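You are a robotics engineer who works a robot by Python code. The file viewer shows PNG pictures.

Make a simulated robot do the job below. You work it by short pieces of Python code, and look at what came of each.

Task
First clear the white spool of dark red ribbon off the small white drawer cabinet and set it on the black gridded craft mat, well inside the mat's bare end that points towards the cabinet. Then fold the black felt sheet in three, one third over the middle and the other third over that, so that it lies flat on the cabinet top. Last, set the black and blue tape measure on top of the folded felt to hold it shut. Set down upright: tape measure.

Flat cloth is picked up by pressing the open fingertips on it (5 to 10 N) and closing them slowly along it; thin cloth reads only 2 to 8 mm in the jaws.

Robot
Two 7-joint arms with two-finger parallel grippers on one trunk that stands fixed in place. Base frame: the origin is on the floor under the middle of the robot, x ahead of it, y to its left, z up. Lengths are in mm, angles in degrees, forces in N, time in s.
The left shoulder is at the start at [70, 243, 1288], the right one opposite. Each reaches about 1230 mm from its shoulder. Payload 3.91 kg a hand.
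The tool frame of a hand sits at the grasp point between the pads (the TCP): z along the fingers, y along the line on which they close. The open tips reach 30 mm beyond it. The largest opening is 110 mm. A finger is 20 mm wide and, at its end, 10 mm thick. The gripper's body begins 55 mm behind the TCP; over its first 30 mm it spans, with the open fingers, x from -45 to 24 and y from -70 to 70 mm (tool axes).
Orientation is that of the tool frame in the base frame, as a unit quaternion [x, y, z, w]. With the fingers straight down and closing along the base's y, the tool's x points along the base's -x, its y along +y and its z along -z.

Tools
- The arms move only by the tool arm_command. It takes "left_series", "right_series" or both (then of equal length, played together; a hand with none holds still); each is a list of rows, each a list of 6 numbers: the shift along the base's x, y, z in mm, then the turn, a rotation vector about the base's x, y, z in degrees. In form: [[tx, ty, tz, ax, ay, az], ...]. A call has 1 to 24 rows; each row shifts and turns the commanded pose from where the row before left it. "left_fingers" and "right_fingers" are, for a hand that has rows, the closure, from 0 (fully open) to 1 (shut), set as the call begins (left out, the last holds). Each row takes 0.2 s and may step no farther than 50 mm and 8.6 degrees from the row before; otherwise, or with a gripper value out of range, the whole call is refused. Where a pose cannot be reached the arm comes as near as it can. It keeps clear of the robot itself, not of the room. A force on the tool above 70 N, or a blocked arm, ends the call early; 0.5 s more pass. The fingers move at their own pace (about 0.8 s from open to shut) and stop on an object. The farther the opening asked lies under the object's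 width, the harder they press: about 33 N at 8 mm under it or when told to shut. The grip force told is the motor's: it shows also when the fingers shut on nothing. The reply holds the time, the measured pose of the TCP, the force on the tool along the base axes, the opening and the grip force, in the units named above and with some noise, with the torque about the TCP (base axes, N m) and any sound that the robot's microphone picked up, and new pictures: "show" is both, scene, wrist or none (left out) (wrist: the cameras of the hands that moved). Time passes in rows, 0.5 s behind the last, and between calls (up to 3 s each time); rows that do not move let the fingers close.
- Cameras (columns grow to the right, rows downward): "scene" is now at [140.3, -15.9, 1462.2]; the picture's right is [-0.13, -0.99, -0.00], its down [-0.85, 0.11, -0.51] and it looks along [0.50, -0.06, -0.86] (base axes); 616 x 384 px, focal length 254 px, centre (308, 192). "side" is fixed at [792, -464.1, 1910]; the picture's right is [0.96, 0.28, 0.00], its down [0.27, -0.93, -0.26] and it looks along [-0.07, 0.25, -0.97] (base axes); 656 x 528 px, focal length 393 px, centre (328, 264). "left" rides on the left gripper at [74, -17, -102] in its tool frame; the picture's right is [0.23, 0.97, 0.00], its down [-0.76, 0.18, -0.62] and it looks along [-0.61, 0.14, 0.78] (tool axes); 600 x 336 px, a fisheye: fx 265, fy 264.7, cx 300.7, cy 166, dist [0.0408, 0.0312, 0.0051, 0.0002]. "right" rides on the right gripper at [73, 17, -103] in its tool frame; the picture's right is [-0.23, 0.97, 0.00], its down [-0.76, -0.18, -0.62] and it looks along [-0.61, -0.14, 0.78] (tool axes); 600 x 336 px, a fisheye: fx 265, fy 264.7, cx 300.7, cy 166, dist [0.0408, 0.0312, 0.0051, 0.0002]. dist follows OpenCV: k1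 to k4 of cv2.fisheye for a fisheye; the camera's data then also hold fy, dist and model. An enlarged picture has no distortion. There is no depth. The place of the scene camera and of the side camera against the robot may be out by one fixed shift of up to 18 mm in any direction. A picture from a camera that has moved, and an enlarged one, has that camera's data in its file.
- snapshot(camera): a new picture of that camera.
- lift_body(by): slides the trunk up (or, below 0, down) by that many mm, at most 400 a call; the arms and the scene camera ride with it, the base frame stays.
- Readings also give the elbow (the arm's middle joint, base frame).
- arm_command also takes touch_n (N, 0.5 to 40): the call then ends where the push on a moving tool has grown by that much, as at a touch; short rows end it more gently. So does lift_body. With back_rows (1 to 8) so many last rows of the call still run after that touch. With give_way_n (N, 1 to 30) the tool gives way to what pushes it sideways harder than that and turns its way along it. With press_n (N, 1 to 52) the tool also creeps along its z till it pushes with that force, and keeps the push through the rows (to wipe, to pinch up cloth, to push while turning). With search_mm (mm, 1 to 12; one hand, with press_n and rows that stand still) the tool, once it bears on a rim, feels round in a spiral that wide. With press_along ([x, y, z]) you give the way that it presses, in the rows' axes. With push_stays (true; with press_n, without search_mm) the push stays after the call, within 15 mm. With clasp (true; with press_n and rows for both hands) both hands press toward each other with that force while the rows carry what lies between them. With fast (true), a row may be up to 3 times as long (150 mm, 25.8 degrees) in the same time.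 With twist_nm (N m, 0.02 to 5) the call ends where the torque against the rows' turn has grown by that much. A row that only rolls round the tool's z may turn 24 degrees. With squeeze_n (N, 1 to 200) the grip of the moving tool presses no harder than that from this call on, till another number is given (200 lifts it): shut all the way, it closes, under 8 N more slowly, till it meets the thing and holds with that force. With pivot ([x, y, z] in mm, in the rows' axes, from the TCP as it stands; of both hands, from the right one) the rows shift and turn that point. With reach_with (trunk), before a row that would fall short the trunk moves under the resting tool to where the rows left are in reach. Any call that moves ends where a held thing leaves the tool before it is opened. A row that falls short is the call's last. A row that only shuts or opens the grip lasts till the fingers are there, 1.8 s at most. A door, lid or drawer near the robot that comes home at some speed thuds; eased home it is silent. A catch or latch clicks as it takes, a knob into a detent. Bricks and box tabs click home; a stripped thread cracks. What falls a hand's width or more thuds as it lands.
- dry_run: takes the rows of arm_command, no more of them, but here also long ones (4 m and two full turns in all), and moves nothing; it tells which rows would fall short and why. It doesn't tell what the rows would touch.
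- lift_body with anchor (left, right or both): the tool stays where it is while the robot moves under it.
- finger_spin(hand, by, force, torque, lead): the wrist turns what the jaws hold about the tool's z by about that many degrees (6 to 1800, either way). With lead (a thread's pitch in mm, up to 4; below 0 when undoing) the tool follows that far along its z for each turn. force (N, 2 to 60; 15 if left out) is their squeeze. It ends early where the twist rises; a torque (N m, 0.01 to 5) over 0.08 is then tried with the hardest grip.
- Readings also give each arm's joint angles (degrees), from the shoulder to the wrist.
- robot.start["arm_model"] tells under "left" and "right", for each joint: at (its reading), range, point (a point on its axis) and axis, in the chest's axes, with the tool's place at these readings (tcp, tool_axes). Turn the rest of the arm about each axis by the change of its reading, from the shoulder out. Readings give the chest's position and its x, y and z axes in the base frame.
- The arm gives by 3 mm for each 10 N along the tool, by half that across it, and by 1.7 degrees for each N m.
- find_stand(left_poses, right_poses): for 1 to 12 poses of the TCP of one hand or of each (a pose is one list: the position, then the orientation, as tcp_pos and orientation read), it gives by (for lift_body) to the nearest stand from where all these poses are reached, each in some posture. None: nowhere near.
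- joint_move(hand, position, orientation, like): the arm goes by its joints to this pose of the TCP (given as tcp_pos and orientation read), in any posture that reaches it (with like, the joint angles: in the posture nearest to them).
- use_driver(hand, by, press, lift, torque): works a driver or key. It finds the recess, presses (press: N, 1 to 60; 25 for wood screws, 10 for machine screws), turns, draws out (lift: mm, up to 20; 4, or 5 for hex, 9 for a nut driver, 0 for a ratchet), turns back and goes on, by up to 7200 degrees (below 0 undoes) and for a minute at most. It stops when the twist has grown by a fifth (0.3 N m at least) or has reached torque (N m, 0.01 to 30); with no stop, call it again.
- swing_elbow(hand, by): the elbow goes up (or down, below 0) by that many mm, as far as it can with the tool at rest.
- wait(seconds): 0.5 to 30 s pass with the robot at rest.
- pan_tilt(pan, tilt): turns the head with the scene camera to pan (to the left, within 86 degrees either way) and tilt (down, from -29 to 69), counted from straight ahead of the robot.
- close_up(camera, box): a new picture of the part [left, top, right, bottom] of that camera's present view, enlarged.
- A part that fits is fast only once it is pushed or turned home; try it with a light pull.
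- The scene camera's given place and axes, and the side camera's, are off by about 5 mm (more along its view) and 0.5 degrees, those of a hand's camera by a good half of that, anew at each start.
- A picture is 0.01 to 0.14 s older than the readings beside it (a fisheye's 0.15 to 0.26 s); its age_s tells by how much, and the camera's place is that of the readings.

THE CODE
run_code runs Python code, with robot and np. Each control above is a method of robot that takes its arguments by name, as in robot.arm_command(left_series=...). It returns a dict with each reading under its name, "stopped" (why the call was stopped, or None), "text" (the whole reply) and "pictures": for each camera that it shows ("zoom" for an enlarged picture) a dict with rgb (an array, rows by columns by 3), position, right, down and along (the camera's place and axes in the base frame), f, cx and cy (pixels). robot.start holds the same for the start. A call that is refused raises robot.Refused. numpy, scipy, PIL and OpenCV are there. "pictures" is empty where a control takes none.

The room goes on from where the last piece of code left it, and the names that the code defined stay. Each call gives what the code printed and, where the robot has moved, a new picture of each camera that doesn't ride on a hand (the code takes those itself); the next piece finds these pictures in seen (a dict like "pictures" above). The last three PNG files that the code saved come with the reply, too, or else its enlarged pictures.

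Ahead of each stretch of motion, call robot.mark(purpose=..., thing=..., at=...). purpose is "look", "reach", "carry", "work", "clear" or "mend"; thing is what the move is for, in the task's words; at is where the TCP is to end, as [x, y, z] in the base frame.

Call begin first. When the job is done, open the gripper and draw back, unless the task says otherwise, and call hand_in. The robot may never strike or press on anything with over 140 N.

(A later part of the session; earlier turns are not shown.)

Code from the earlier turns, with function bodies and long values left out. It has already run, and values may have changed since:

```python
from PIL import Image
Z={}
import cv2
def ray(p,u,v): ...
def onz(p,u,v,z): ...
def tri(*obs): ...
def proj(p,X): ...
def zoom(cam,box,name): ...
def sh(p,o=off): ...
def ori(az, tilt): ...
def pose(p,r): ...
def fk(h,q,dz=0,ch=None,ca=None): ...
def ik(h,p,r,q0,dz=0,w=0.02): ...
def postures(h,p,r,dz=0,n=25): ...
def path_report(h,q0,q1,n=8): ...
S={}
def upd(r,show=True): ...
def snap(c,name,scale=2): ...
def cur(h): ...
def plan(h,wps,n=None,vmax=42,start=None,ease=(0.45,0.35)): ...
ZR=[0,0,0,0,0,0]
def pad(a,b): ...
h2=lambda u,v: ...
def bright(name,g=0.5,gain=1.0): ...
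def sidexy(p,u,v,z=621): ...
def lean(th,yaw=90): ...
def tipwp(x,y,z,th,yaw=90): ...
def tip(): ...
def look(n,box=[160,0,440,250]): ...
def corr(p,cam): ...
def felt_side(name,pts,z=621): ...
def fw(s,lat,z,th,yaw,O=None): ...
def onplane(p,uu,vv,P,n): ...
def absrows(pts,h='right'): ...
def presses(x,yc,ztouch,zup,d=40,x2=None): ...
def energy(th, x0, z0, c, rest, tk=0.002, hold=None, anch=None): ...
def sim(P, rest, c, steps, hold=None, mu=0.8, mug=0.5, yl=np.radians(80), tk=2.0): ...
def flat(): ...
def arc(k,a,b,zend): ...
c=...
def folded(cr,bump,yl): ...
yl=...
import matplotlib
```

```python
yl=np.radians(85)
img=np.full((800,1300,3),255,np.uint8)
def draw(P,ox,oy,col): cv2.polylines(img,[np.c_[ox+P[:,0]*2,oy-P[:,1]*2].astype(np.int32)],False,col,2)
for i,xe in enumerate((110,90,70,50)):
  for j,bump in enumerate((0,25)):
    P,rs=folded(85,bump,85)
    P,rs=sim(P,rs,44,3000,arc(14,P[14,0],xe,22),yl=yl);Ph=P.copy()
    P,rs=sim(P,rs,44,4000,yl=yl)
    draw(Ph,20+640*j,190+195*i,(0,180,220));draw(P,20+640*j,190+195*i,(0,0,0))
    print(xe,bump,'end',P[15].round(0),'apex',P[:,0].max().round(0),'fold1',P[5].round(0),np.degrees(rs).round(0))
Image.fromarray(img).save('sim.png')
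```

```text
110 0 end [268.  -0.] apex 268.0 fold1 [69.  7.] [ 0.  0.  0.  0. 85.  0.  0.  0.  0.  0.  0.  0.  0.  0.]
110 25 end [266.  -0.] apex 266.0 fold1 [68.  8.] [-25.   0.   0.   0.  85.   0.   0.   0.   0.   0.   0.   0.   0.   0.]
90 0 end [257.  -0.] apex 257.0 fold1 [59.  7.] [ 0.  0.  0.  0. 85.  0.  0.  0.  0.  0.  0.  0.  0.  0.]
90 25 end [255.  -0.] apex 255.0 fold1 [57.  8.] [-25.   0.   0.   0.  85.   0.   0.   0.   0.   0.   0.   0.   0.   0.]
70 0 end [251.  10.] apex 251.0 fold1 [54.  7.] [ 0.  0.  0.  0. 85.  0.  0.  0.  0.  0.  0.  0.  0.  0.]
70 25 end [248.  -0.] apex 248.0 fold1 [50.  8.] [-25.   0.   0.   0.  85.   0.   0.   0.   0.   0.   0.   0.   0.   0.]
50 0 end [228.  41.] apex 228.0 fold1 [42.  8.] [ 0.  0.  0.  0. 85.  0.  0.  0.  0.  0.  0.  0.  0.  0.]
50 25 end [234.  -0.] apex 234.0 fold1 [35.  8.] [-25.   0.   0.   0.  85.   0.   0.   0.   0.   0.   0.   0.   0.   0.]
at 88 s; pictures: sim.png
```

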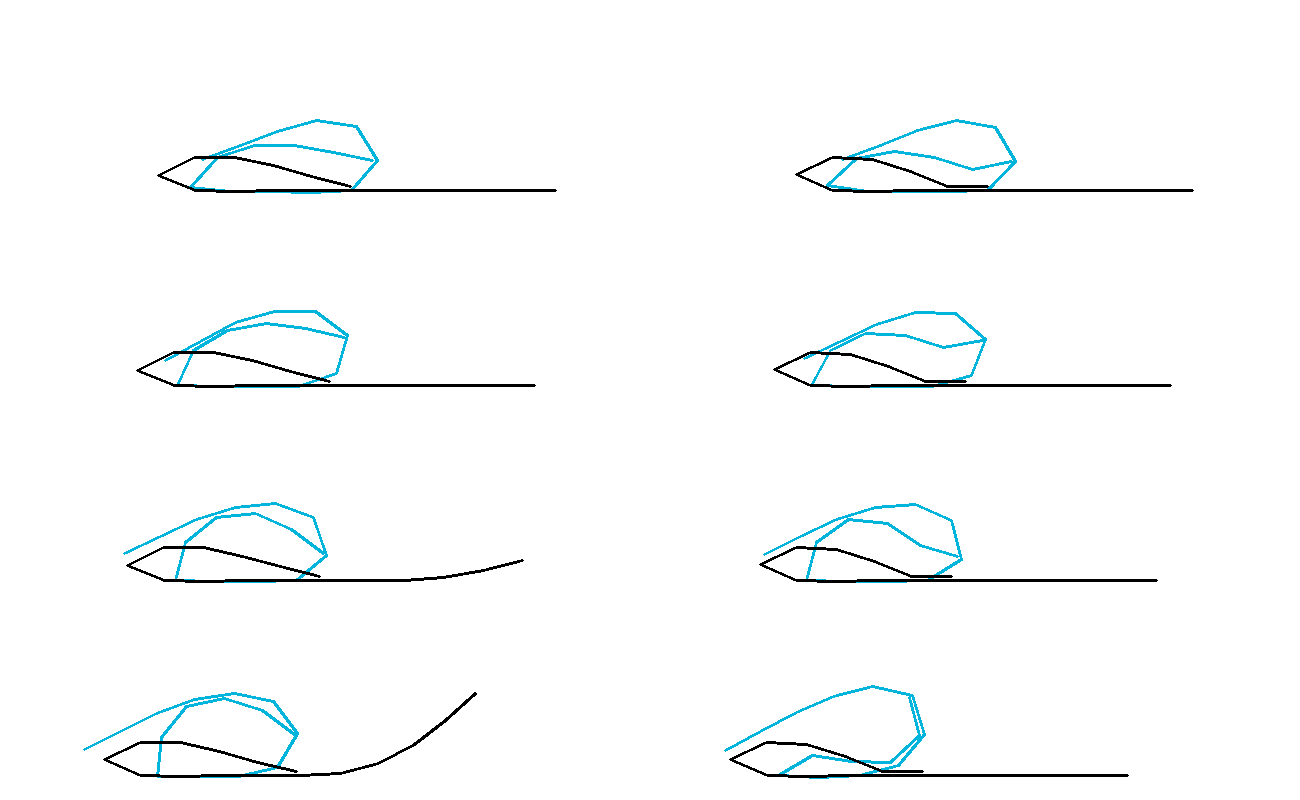

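```python
def sim2(P,rest,c,steps,hold=None,mu=0.8,mug=0.5,yl=np.radians(85),tk=2.0,st=None,damp=0.6,press=None):
    kb=c**3/20;ks=400.;kc=150.;kt=100.;m=np.full(16,20.);m[[0,-1]]=10
    V=np.zeros_like(P);dt=0.12;M=20.;st={} if st is None else st;fg=st.setdefault('g',np.zeros(16))
    I,J=np.meshgrid(np.arange(16),np.arange(15),indexing='ij');ok=(np.abs(I-J-0.5)>1.6)
    for s in range(steps):
        E=P[1:]-P[:-1];L=np.linalg.norm(E,axis=1);T=E/L[:,None];N=np.c_[-T[:,1],T[:,0]]
        F=np.zeros_like(P);F[:,1]-=m
        f=(ks*(L-20))[:,None]*T;F[:-1]+=f;F[1:]-=f
        ang=np.arctan2(T[:-1,0]*T[1:,1]-T[:-1,1]*T[1:,0],(T[:-1]*T[1:]).sum(1))
        dv=(ang-rest+np.pi)%(2*np.pi)-np.pi;ex=np.sign(dv)*np.maximum(np.abs(dv)-yl,0);rest+=ex;Mo=kb*(dv-ex)
        ga=(Mo/L[:-1])[:,None]*N[:-1];gb=(Mo/L[1:])[:,None]*N[1:]
        F[:-2]-=ga;F[1:-1]+=ga+gb;F[2:]-=gb
        pn=np.maximum(-P[:,1],0)*kc;F[:,1]+=pn;fg[:]=np.clip(fg-kt*V[:,0]*dt,-mug*pn,mug*pn);F[:,0]+=fg
        Dd=P[:,None]-P[None,:-1];t=np.clip((Dd*E[None]).sum(2)/L[None]**2,0,1);Cc=Dd-t[...,None]*E[None];ds=np.linalg.norm(Cc,axis=2)
        for i,j in zip(*np.nonzero((ds<tk)&ok)):
            n=Cc[i,j]/max(ds[i,j],1e-6);fn=kc*(tk-ds[i,j]);tt=np.array([-n[1],n[0]]);vr=(V[i]-V[j]*(1-t[i,j])-V[j+1]*t[i,j])@tt
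            ft=st[(i,j)]=np.clip(st.get((i,j),0)-kt*vr*dt,-mu*fn,mu*fn)
            ff=fn*n+ft*tt;F[i]+=ff;F[j]-=ff*(1-t[i,j]);F[j+1]-=ff*t[i,j]
        V=(V+dt*F/M)*(1-dt*damp);P=P+dt*V
        if hold:
            for k,q in hold(s/steps).items(): P[k]=q;V[k]=0
    return P,rest,st
img=np.full((800,1300,3),255,np.uint8)
for i,xe in enumerate((115,100,85,65)):
  for j,r10 in enumerate((0,20)):
    P,rs=folded(85,20,85);rs[9]=np.radians(r10)
    P,rs,st=sim2(P,rs,44,4000,arc(14,P[14,0],xe,22));Ph=P.copy()
    P,rs,st=sim2(P,rs,44,4000,st=st)
    draw(Ph,20+640*j,190+195*i,(0,180,220));draw(P,20+640*j,190+195*i,(0,0,0))
    print(xe,r10,'held fold1',Ph[5].round(0),'end',P[15].round(0),'apex',P[:,0].max().round(0),'fold1',P[5].round(0))
Image.fromarray(img).save('sim.png')
```

```text
115 0 held fold1 [99. -0.] end [300.  -0.] apex 300.0 fold1 [102.   8.]
115 20 held fold1 [100.   0.] end [300.  -0.] apex 300.0 fold1 [102.   7.]
100 0 held fold1 [99. -1.] end [300.  -0.] apex 300.0 fold1 [101.   8.]
100 20 held fold1 [99. -1.] end [300.  -0.] apex 300.0 fold1 [101.   7.]
85 0 held fold1 [99. -2.] end [299.  -0.] apex 299.0 fold1 [101.   8.]
85 20 held fold1 [99. -2.] end [299.  -0.] apex 299.0 fold1 [101.   7.]
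65 0 held fold1 [99. -2.] end [299.  -0.] apex 299.0 fold1 [101.   8.]
65 20 held fold1 [101.  -2.] end [300.  -0.] apex 300.0 fold1 [102.   7.]
at 88 s; pictures: sim.png
```

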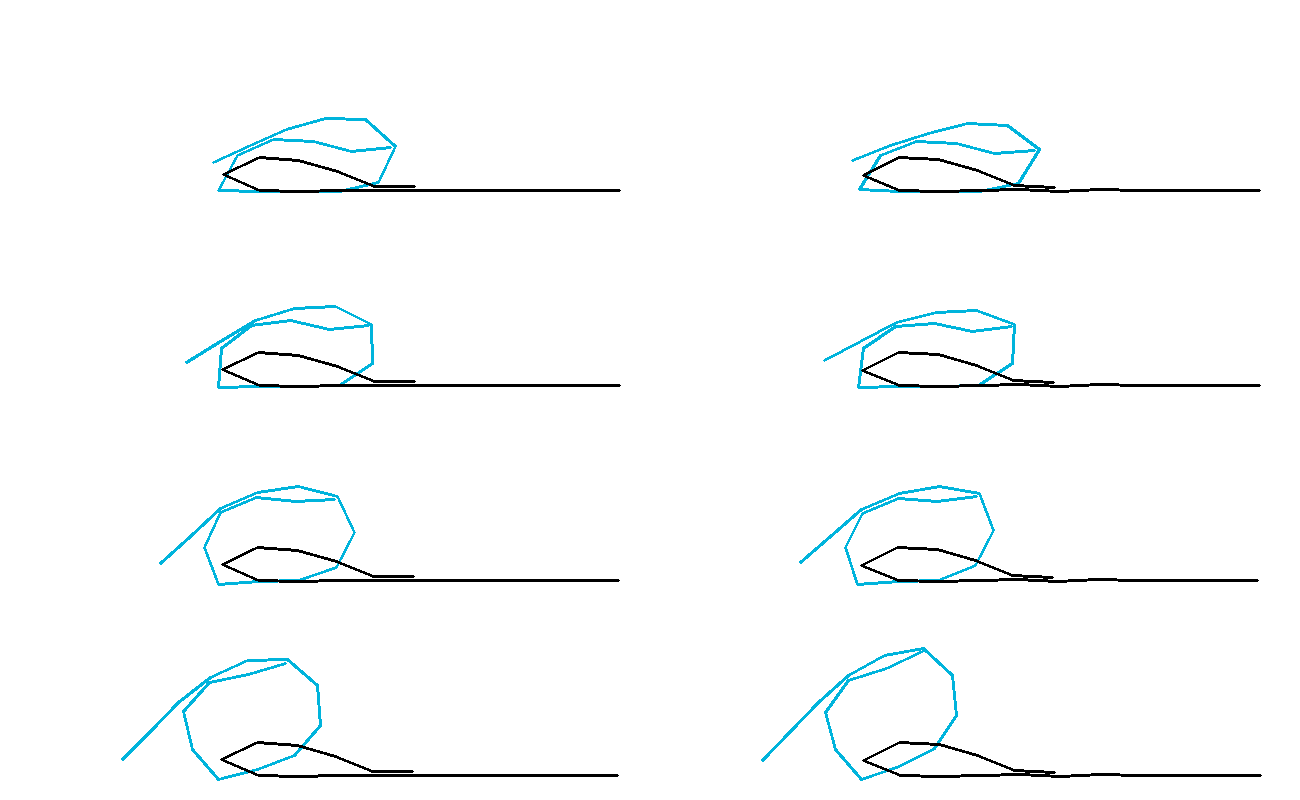

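```python
rows=plan('right',[((682,-610,682),ori(0,0)),((720,-598,715),ori(22,0)),((810,-575,718),ori(72,0)),((843,-571,700),ori(89,0))],vmax=40)
d=robot.dry_run(right_series=rows)['text'];print(len(rows),d)
if 'every row' in d:
    robot.mark(purpose='reach',thing='black felt sheet',at=[843,-571,651])
    r=upd(robot.arm_command(right_series=rows));print(tip())
    look('24')
```

```text
13 every row is in reach
t 90.8 stopped None
left [539.3, 371.6, 879.7] [0.003, 1.0, -0.004, 0.0] [1.1, -0.2, -0.2] 109.9 0.1 [62.3, 74.3, -87.1, 128.0, 68.9, -75.6, 55.7] [232.4, 750.7, 1205.9]
right [843.2, -570.3, 695.2] [-0.703, 0.711, 0.002, 0.0] [-0.1, 0.4, -0.1] 110.1 0.0 [54.3, 50.6, -74.6, 63.6, 75.6, -68.5, -76.7] [377.9, -637.1, 1079.5]
{"right joints allow a turn about the tool's z of": [250.0, -90.0], 'chest position': [11.3, -1.0, 1288.9]}
[ 843.1 -570.2  665.2]
at 91 s; pictures: scene, side, sc24.png, sd24.png, r24.png
```

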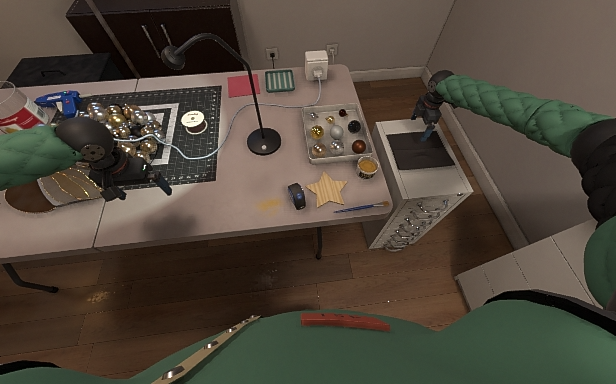

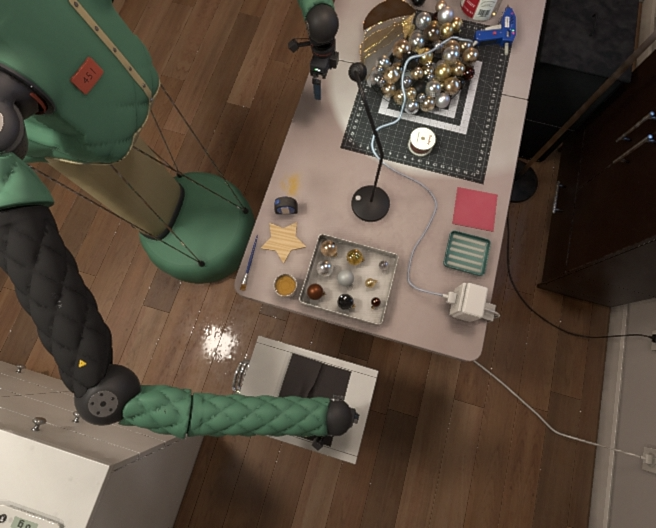

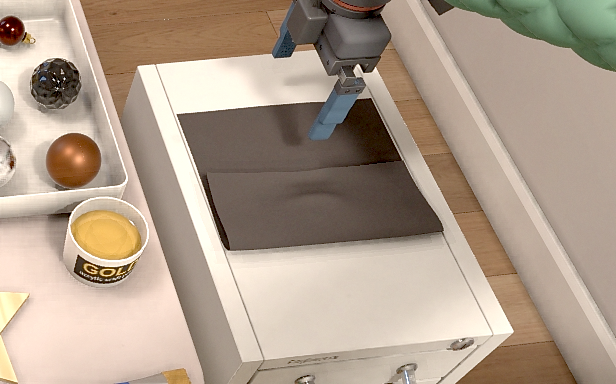

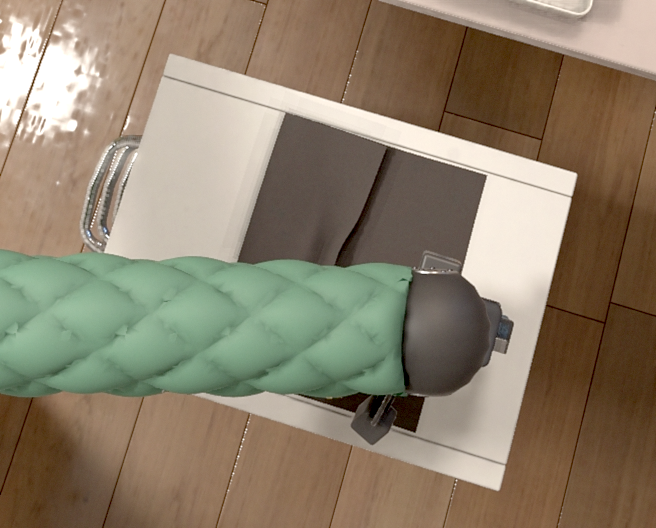

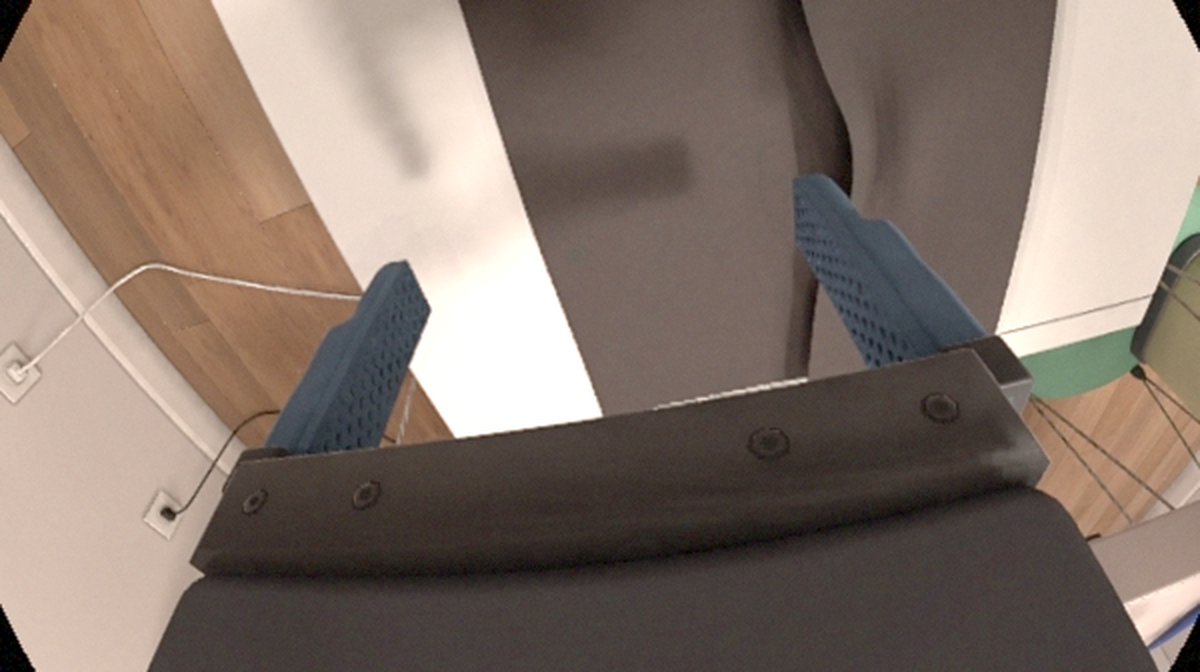

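```python
r24=Z['r24']
E=[onz(r24,*h2(*q),621).round(1) for q in [(458,2),(518,190),(560,305),(601,412)]];print(E)
print('fold',[onz(r24,*h2(*q),627).round(1) for q in [(1057,2),(1034,180),(997,328)]])
print('flap edge',[onz(r24,*h2(*q),640).round(1) for q in [(803,2),(850,150),(810,370)]])
ex=E[1][0]+0.5;tx=ex-6-19.8;print(tx)
p=cur('right')[0];dx=tx-p[0];dy=-571-p[1]
rows=[[dx*.4,dy*.5,-6,0,0,0],[dx*.4,dy*.5,-12,0,0,0],[dx*.2,0,-12,0,0,0],[0,0,-8,0,0,0],[0,0,-3,0,0,0]]
r=upd(robot.arm_command(right_series=rows,right_fingers=0.64));print(tip())
snap('right','r25')
```

```text
[array([ 867.4, -647.6,  621. ]), array([ 869., -580.,  621.]), array([ 868.6, -527.6,  621. ]), array([ 867.7, -461.8,  621. ])]
fold [array([ 668.3, -617.2,  627. ]), array([ 667.5, -548.3,  627. ]), array([ 668.8, -470.8,  627. ])]
flap edge [array([ 768.8, -625.9,  640. ]), array([ 756.7, -577.8,  640. ]), array([ 771.7, -483.4,  640. ])]
843.7
t 92.3 stopped None
left [539.4, 371.7, 879.5] [0.003, 1.0, -0.004, 0.0] [0.7, 0.5, -0.7] 109.9 0.1 [62.4, 74.3, -87.0, 128.0, 69.0, -75.7, 55.7] [230.0, 753.8, 1207.0]
right [843.5, -571.1, 654.6] [-0.703, 0.711, 0.004, 0.0] [0.0, 0.0, -0.2] 74.7 0.8 [53.4, 48.3, -76.1, 59.1, 76.5, -65.6, -78.6] [385.4, -621.1, 1064.0]
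{"right joints allow a turn about the tool's z of": [250.0, -90.0], 'chest position': [10.7, -0.2, 1287.9]}
[ 843.3 -570.9  624.6]
at 92 s; pictures: scene, side, r25.png
```

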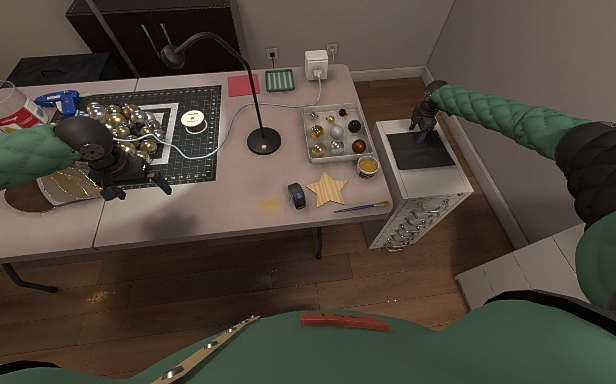

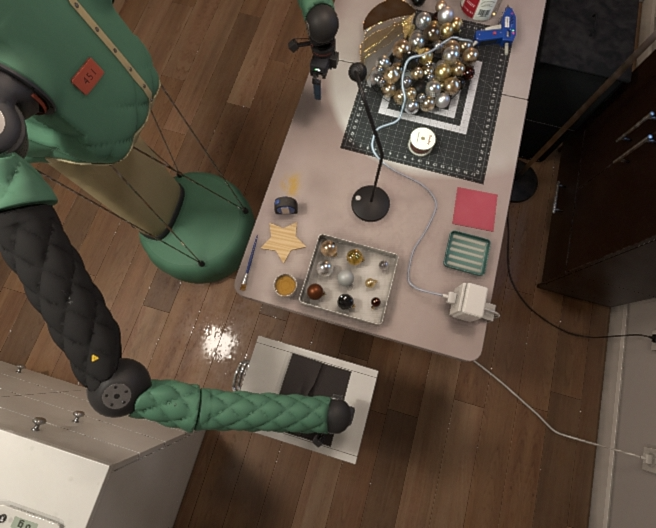

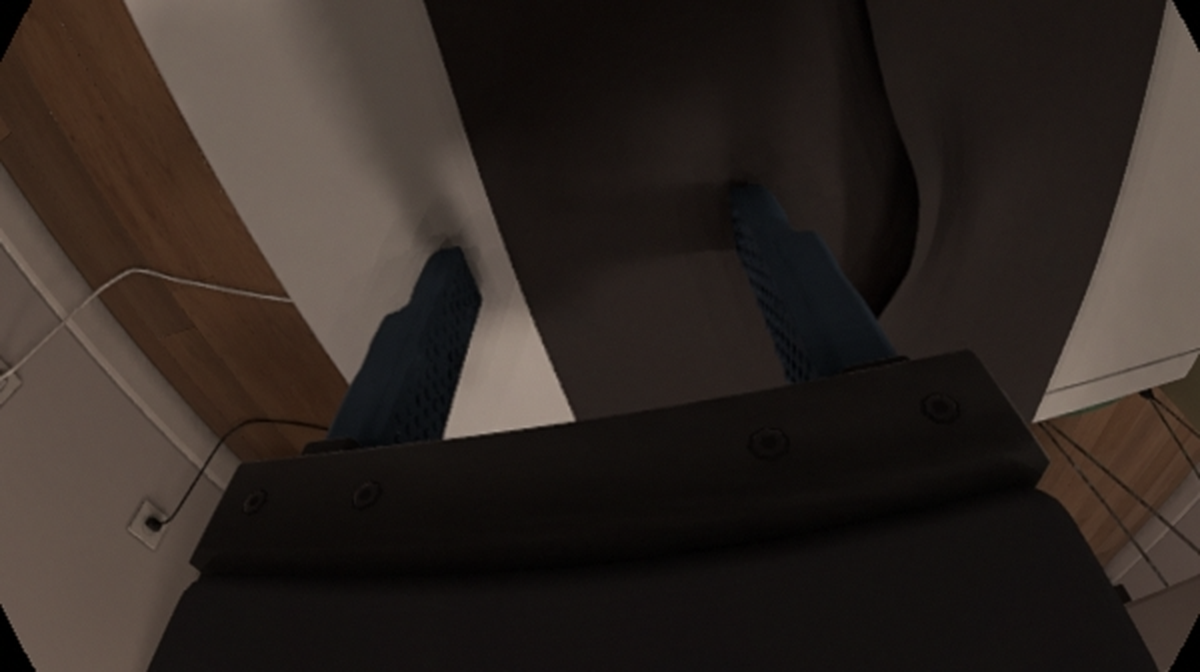

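```python
r=upd(robot.arm_command(right_series=[ZR],right_fingers=0.64,squeeze_n=200));print(tip())
snap('right','r26')
print([onz(Z['r26'],*h2(*q),621).round(1) for q in [(425,2),(505,240),(575,420)]])
```

```text
t 93.7 stopped None
left [539.4, 371.6, 879.6] [0.003, 1.0, -0.004, 0.0] [0.3, -0.9, 0.7] 109.9 0.2 [62.4, 74.3, -87.0, 128.0, 69.0, -75.7, 55.7] [230.0, 753.8, 1207.0]
right [841.6, -570.3, 654.1] [-0.703, 0.711, 0.004, 0.0] [0.1, 1.2, 0.0] 39.3 0.1 [53.3, 48.2, -76.0, 59.0, 76.4, -65.6, -78.6] [385.4, -621.1, 1064.0]
{"right joints allow a turn about the tool's z of": [250.0, -90.0], 'chest position': [10.6, -0.3, 1287.9]}
[ 841.4 -570.1  624.1]
[array([ 867.2, -650.3,  621. ]), array([ 869.5, -581.2,  621. ]), array([ 870.6, -501.3,  621. ])]
at 94 s; pictures: scene, side, r26.png
```

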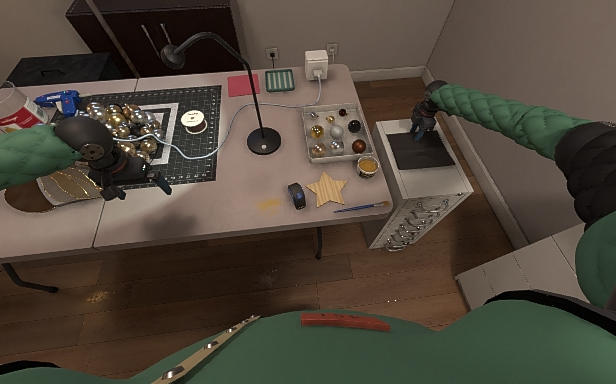

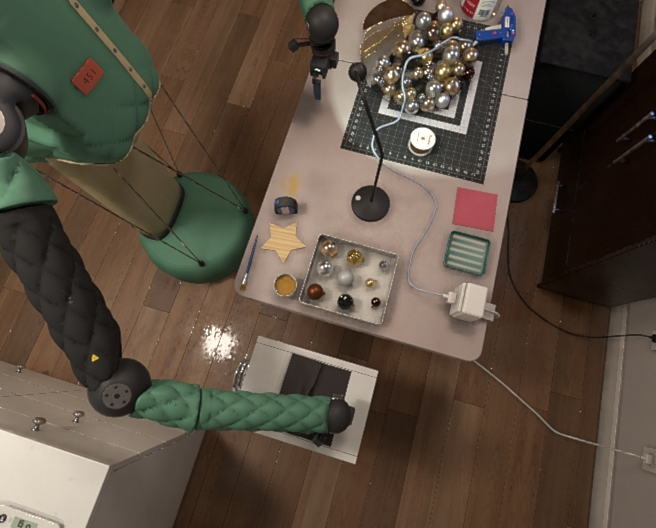

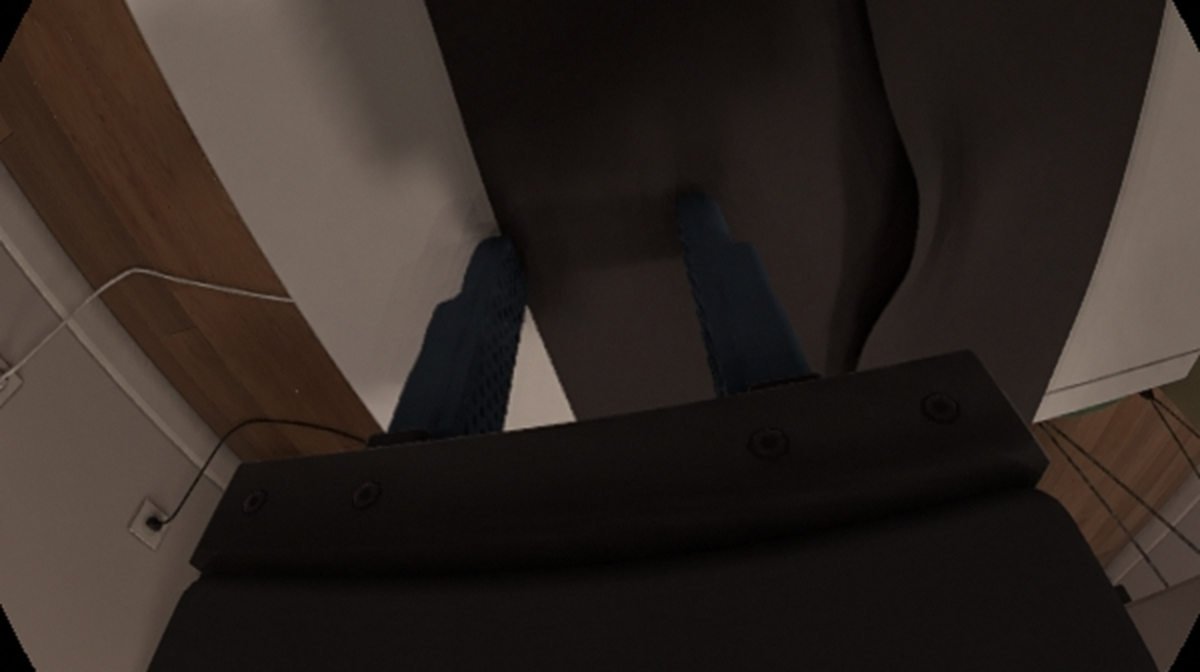

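```python
robot.mark(purpose='work',thing='black felt sheet',at=[843,-570,651])
r=upd(robot.arm_command(right_series=[[2,0,-3,0,0,0]]+[ZR]*3,press_n=7,push_stays=True),False);print(S['right_tcp_pos'],S['right_force'],S['right_finger_gap'])
r=upd(robot.arm_command(right_series=[ZR]*7,press_n=7,right_fingers=1.0,squeeze_n=7.5));print(tip())
look('27')
```

```text
[846.3, -571.3, 650.4] [-2.8, 0.2, 9.2] 39.0
t 98.8 stopped None
left [539.5, 372.0, 879.3] [0.003, 1.0, -0.004, 0.0] [-0.2, 0.8, -0.2] 109.9 0.0 [62.4, 74.2, -87.0, 127.9, 69.1, -75.7, 55.6] [231.9, 751.7, 1203.9]
right [846.6, -571.4, 650.4] [-0.702, 0.712, 0.001, -0.001] [0.1, 1.3, 5.7] 2.5 5.5 [53.2, 47.6, -75.7, 58.1, 75.9, -65.5, -78.7] [387.9, -615.9, 1059.4]
{"right joints allow a turn about the tool's z of": [250.0, -90.0], 'chest position': [9.6, -0.5, 1287.1]}
[ 846.5 -571.4  620.4]
at 99 s; pictures: scene, side, sc27.png, sd27.png, r27.png
```

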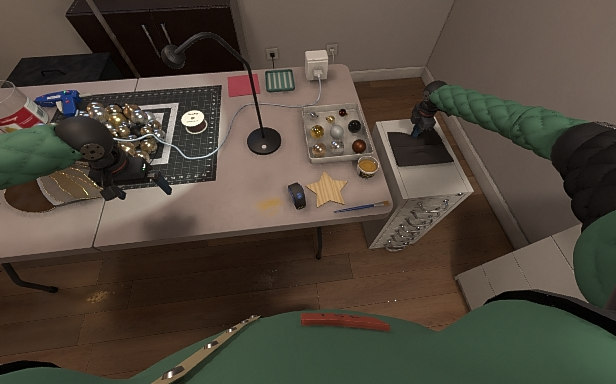

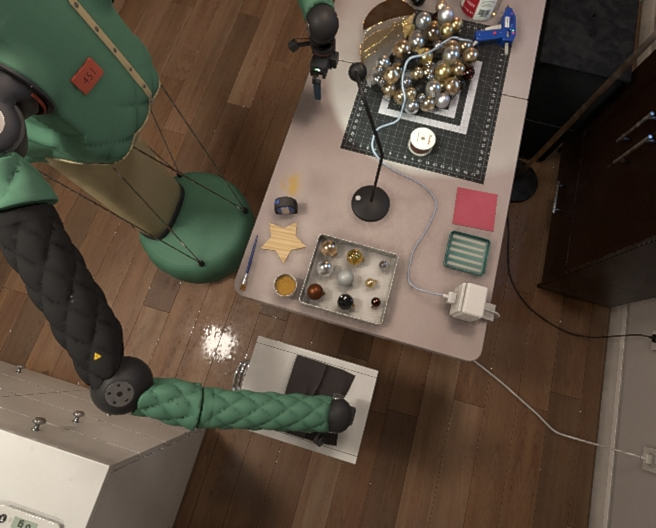

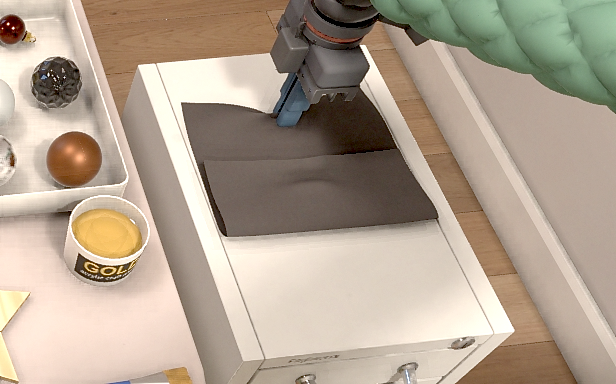

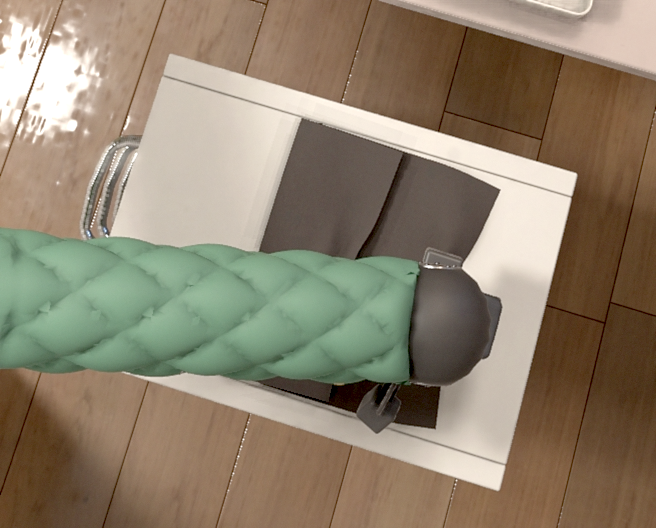

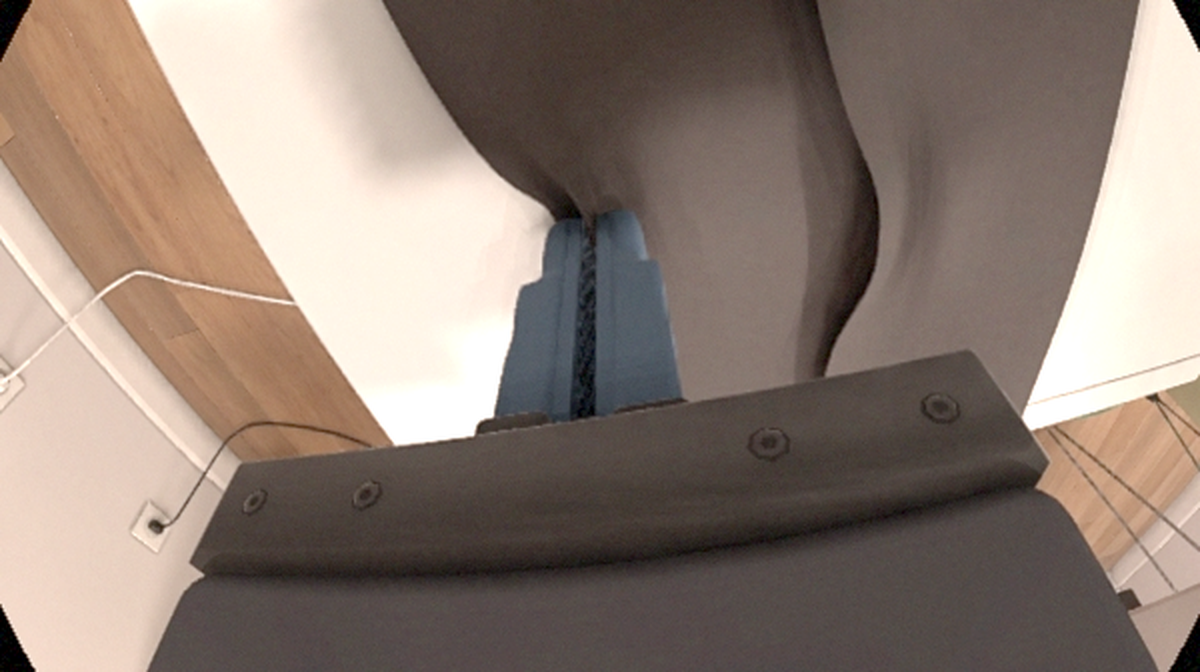

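```python
print('fold',[onz(Z['r27'],*h2(*q),627).round(1) for q in [(1139,2),(1100,200),(1027,400)]])
rows=[ZR]+plan('right',[tipwp(844,-571,645,-1),tipwp(823,-571,674,-8),tipwp(786,-571,686,-17),tipwp(752,-571,674,-25),tipwp(731,-571,648,-30)],n=15)
d=robot.dry_run(right_series=rows)['text'];print(d)
if 'every row' in d:
    robot.mark(purpose='work',thing='black felt sheet',at=[716,-571,673])
    r=upd(robot.arm_command(right_series=rows,squeeze_n=12));print(tip())
    look('28')
```

```text
fold [array([ 682.7, -622.2,  627. ]), array([ 681.5, -560.3,  627. ]), array([ 684.1, -465.8,  627. ])]
every row is in reach
t 102.3 stopped None
left [539.4, 371.0, 879.7] [0.003, 1.0, -0.004, 0.0] [-0.5, 0.1, 0.8] 109.9 0.0 [62.4, 74.2, -86.9, 127.8, 69.1, -75.7, 55.6] [231.9, 751.7, 1203.9]
right [714.1, -572.6, 672.0] [0.684, -0.683, 0.18, -0.184] [0.3, 0.6, -0.6] 2.2 13.7 [38.0, 68.2, -73.2, 91.9, 45.4, -33.8, -46.6] [221.7, -731.6, 1107.7]
{"right joints allow a turn about the tool's z of": [320.0, -170.0], 'chest position': [8.4, -0.7, 1286.8]}
[ 729.  -572.4  646. ]
at 102 s; pictures: scene, side, sc28.png, sd28.png, r28.png
```

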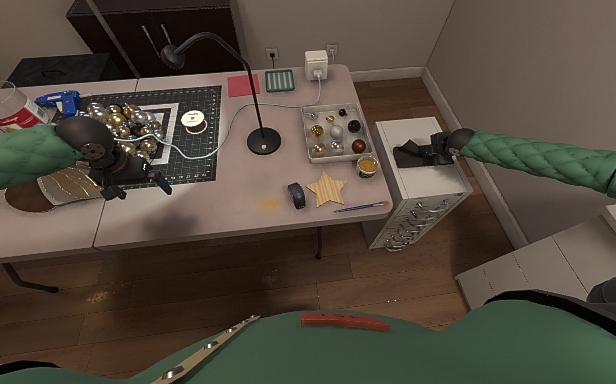

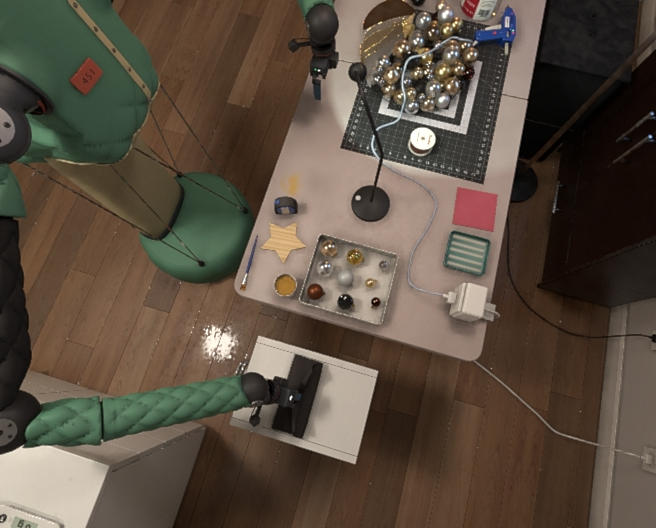

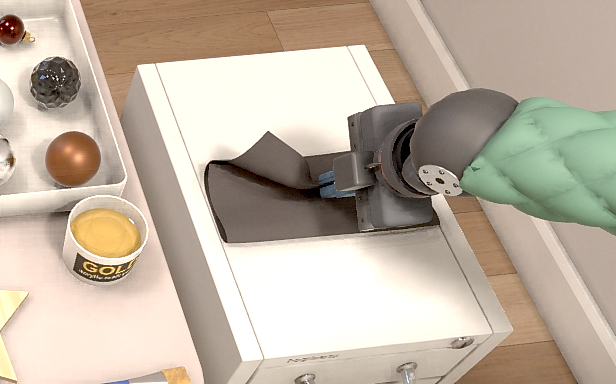

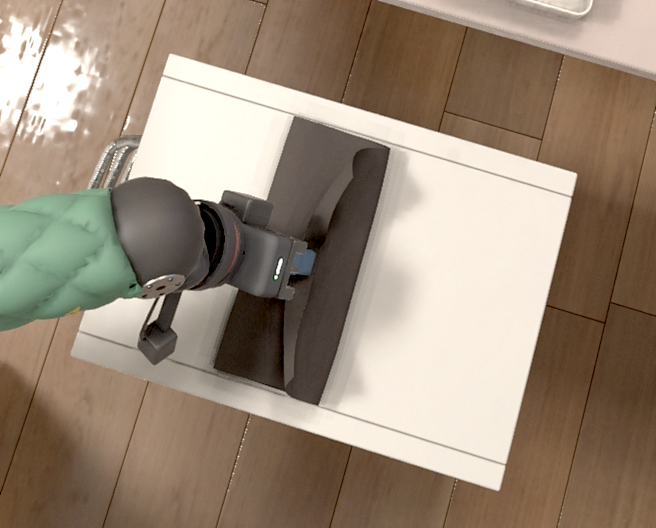

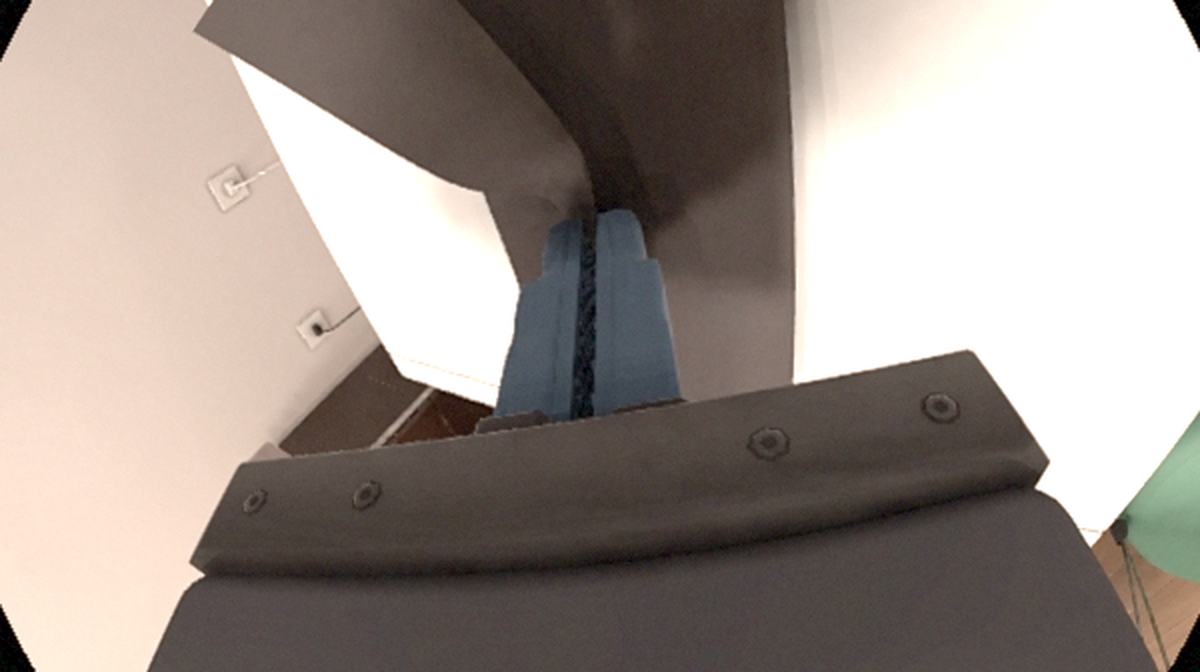

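```python
def fpose(x,z,th,g,fing='T',y=-571.5,yaw=90):
    # pose that puts the inner tip edge of the far (T) or near (L) finger at x,z
    r=lean(th,yaw);e=np.array([np.cos(np.radians(th)),0,-np.sin(np.radians(th))])
    return (np.array([x,y,z])-(1 if fing=='T' else -1)*g/2*e-30*r.apply([0,0,1]),r)
def rows_to(poses,start=None):
    p,r=cur('right') if start is None else start;out=[]
    for q,s in poses:
        out.append([float(x) for x in np.r_[q-p,np.degrees((s*r.inv()).as_rotvec())].round(3)]);p,r=q,s
    return out
def tips():
    p,r=cur('right');e=r.apply([0,1,0]);e=e*np.sign(e[0]);t=p+30*r.apply([0,0,1]);g=S['right_finger_gap']
    return dict(T=(t+e*g/2).round(1),L=(t-e*g/2).round(1),lean=round(float(np.degrees(np.arcsin(-e[2]))),1),gap=g)
print(tips())
r=upd(robot.arm_command(right_series=rows_to([fpose(730,643,-27,2.2),fpose(730,639,-22,2.2)])),False);print(tips(),S['right_force'])
r=upd(robot.arm_command(right_series=rows_to([fpose(727,638,-19,24),fpose(727,638,-14,24),fpose(727,637,-10,24)]),right_fingers=1-24/110,squeeze_n=200));print(tips())
look('29')
```

```text
{'T': array([ 730. , -572.4,  646.5]), 'L': array([ 728.1, -572.4,  645.4]), 'lean': -29.8, 'gap': 2.2}
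{'T': array([ 729.4, -570.7,  637.8]), 'L': array([ 727.3, -570.7,  637. ]), 'lean': -22.0, 'gap': 2.2} [0.3, -0.2, 0.0]
t 104.3 stopped None
left [539.6, 369.6, 881.0] [0.003, 1.0, -0.004, 0.0] [0.2, -0.4, 1.1] 109.9 0.0 [62.4, 74.2, -86.9, 127.9, 69.1, -75.7, 55.6] [232.4, 753.0, 1203.3]
right [710.0, -572.2, 664.1] [0.705, -0.704, 0.06, -0.063] [0.5, -0.6, 0.0] 24.2 0.0 [44.4, 64.7, -76.0, 86.4, 66.6, -52.1, -63.3] [258.8, -716.4, 1106.0]
{"right joints allow a turn about the tool's z of": [240.0, -110.0], 'chest position': [10.2, -1.6, 1286.0]}
{'T': array([ 727.1, -572.1,  636.7]), 'L': array([ 703.3, -572.1,  632.5]), 'lean': -10.0, 'gap': 24.2}
at 104 s; pictures: scene, side, sc29.png, sd29.png, r29.png
```

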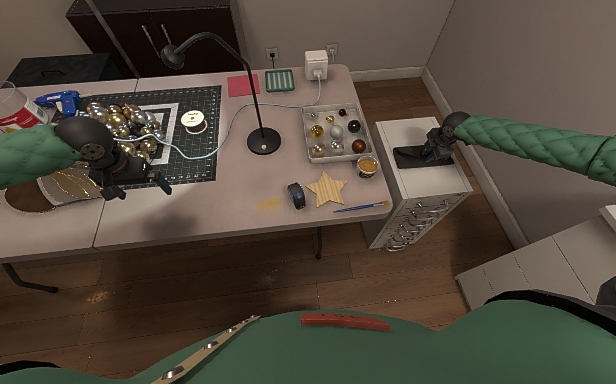

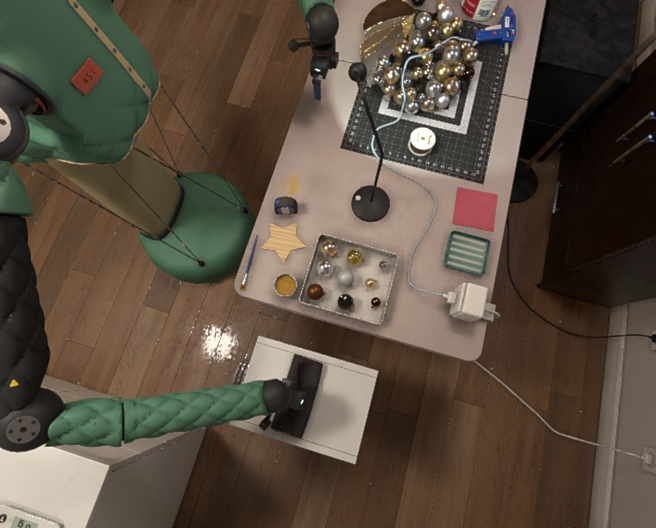

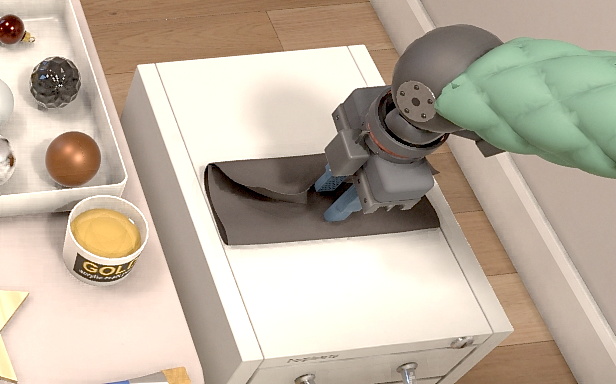

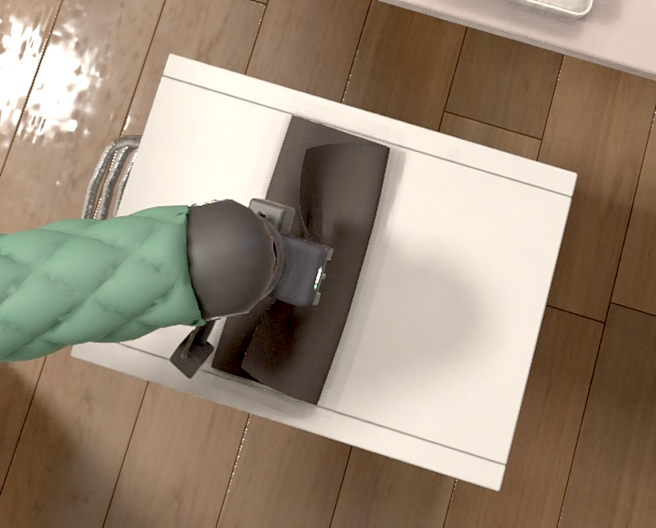

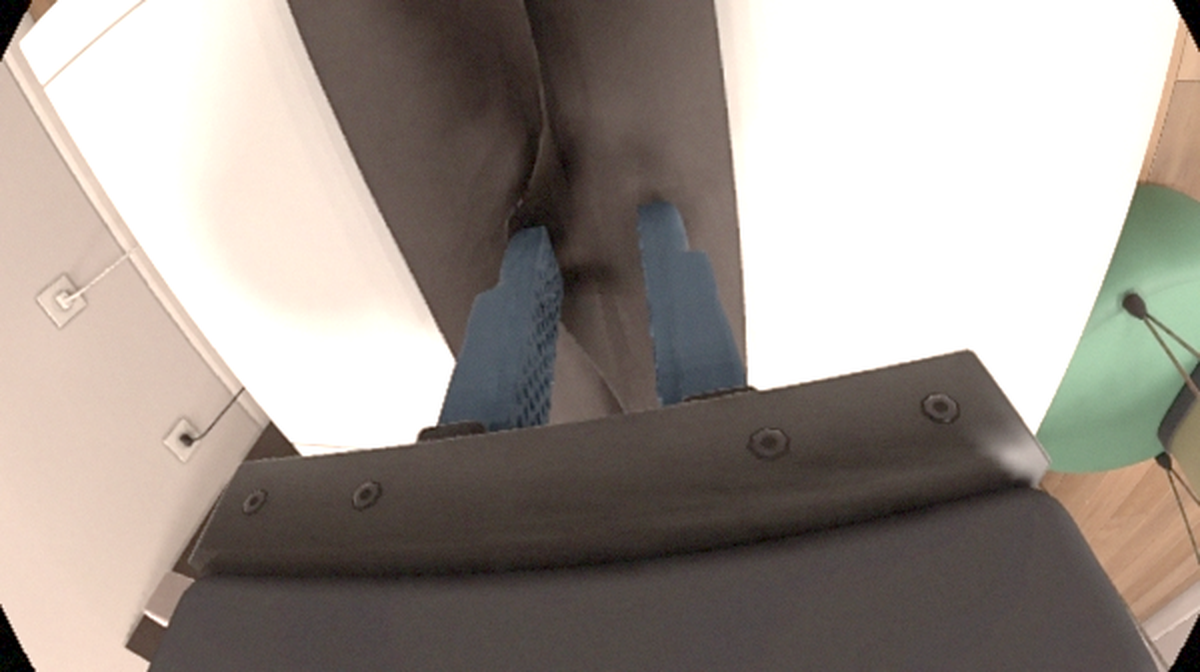

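```python
zoom('right',[200,20,360,220],'r29z');bright('r29z',0.6,3.5)
zoom('scene',[393,138,443,172],'scH');bright('scH',0.6,3.5)
zoom('side',[275,345,335,440],'sdH');bright('sdH',0.6,3.0)
print(felt_side('sd29',[(293,115),(212,367)],627),felt_side('sd29',[(390,148),(317,404)],635),felt_side('sd29',[(306,151),(243,363)],660))
print('corner',tri((corr(Z['sd29'],'side'),306,151),(corr(Z['sc29'],'scene'),246,186)))
```

```text
[array([ 680.2, -454.6]), array([ 675.7, -682.1])] [array([ 775. , -458.4]), array([ 774. , -684.1])] [array([ 703.7, -481.8]), array([ 703.5, -666.2])]
corner (array([ 709.2, -475.9,  679.4]), [7.0, 7.0])
at 104 s; pictures: r29z.png, scH.png, sdH.png
```

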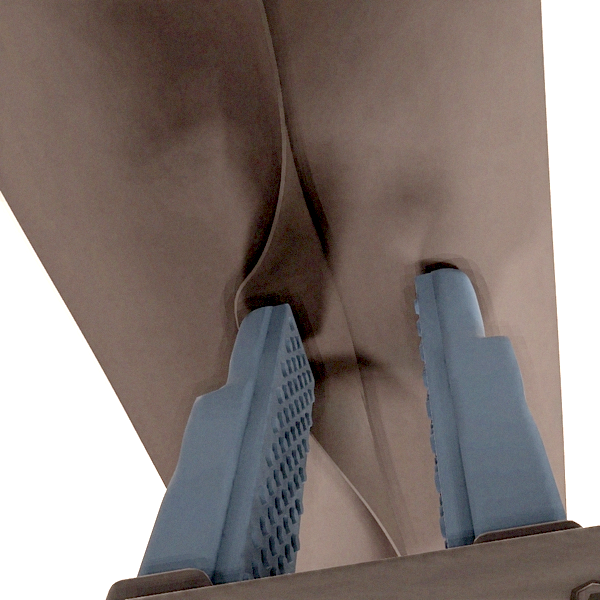

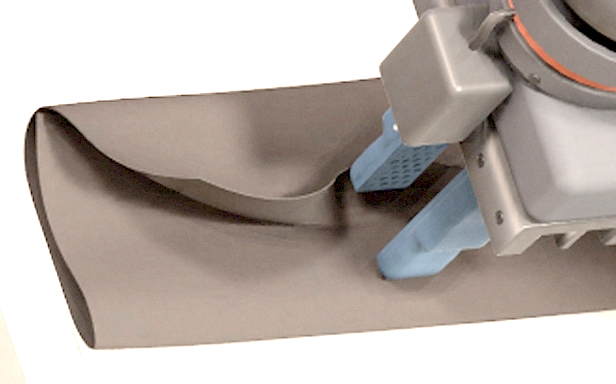

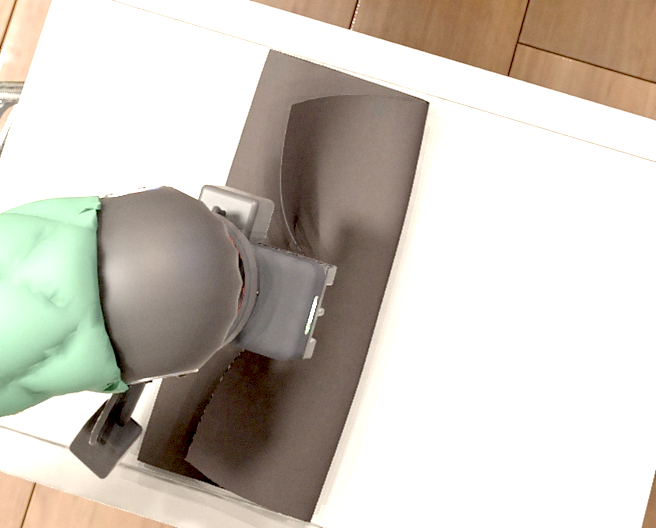

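```python
ps=[fpose(727,637.5,-6,24),fpose(727,638,1,24),fpose(727.5,639.5,8,24),fpose(728,641,15,24),fpose(728,643,22,24),fpose(728.5,646,28,24),fpose(729,648,32,24)]
rows=rows_to(ps);d=robot.dry_run(right_series=rows)['text'];print(d)
if 'every row' in d:
    r=upd(robot.arm_command(right_series=rows));print(tips())
    look('30')
    zoom('right',[200,20,360,220],'r30z');bright('r30z',0.6,3.5)
```

```text
every row is in reach
t 106.1 stopped None
left [539.8, 372.6, 879.5] [0.003, 1.0, -0.004, 0.0] [-0.3, 0.7, 0.3] 109.9 0.1 [62.4, 74.3, -86.9, 128.1, 69.1, -75.8, 55.7] [232.4, 751.4, 1204.1]
right [734.8, -570.0, 680.6] [-0.68, 0.68, 0.196, -0.193] [-0.5, 0.1, 0.1] 24.2 0.0 [55.1, 49.3, -80.3, 60.6, 84.8, -94.9, -79.2] [385.8, -630.0, 1074.0]
{"right joints allow a turn about the tool's z of": [250.0, -90.0], 'chest position': [12.3, -0.2, 1285.8]}
{'T': array([ 729.2, -569.9,  648.7]), 'L': array([ 708.7, -569.9,  661.5]), 'lean': 31.9, 'gap': 24.2}
at 106 s; pictures: scene, side, sd30.png, r30.png, r30z.png
```

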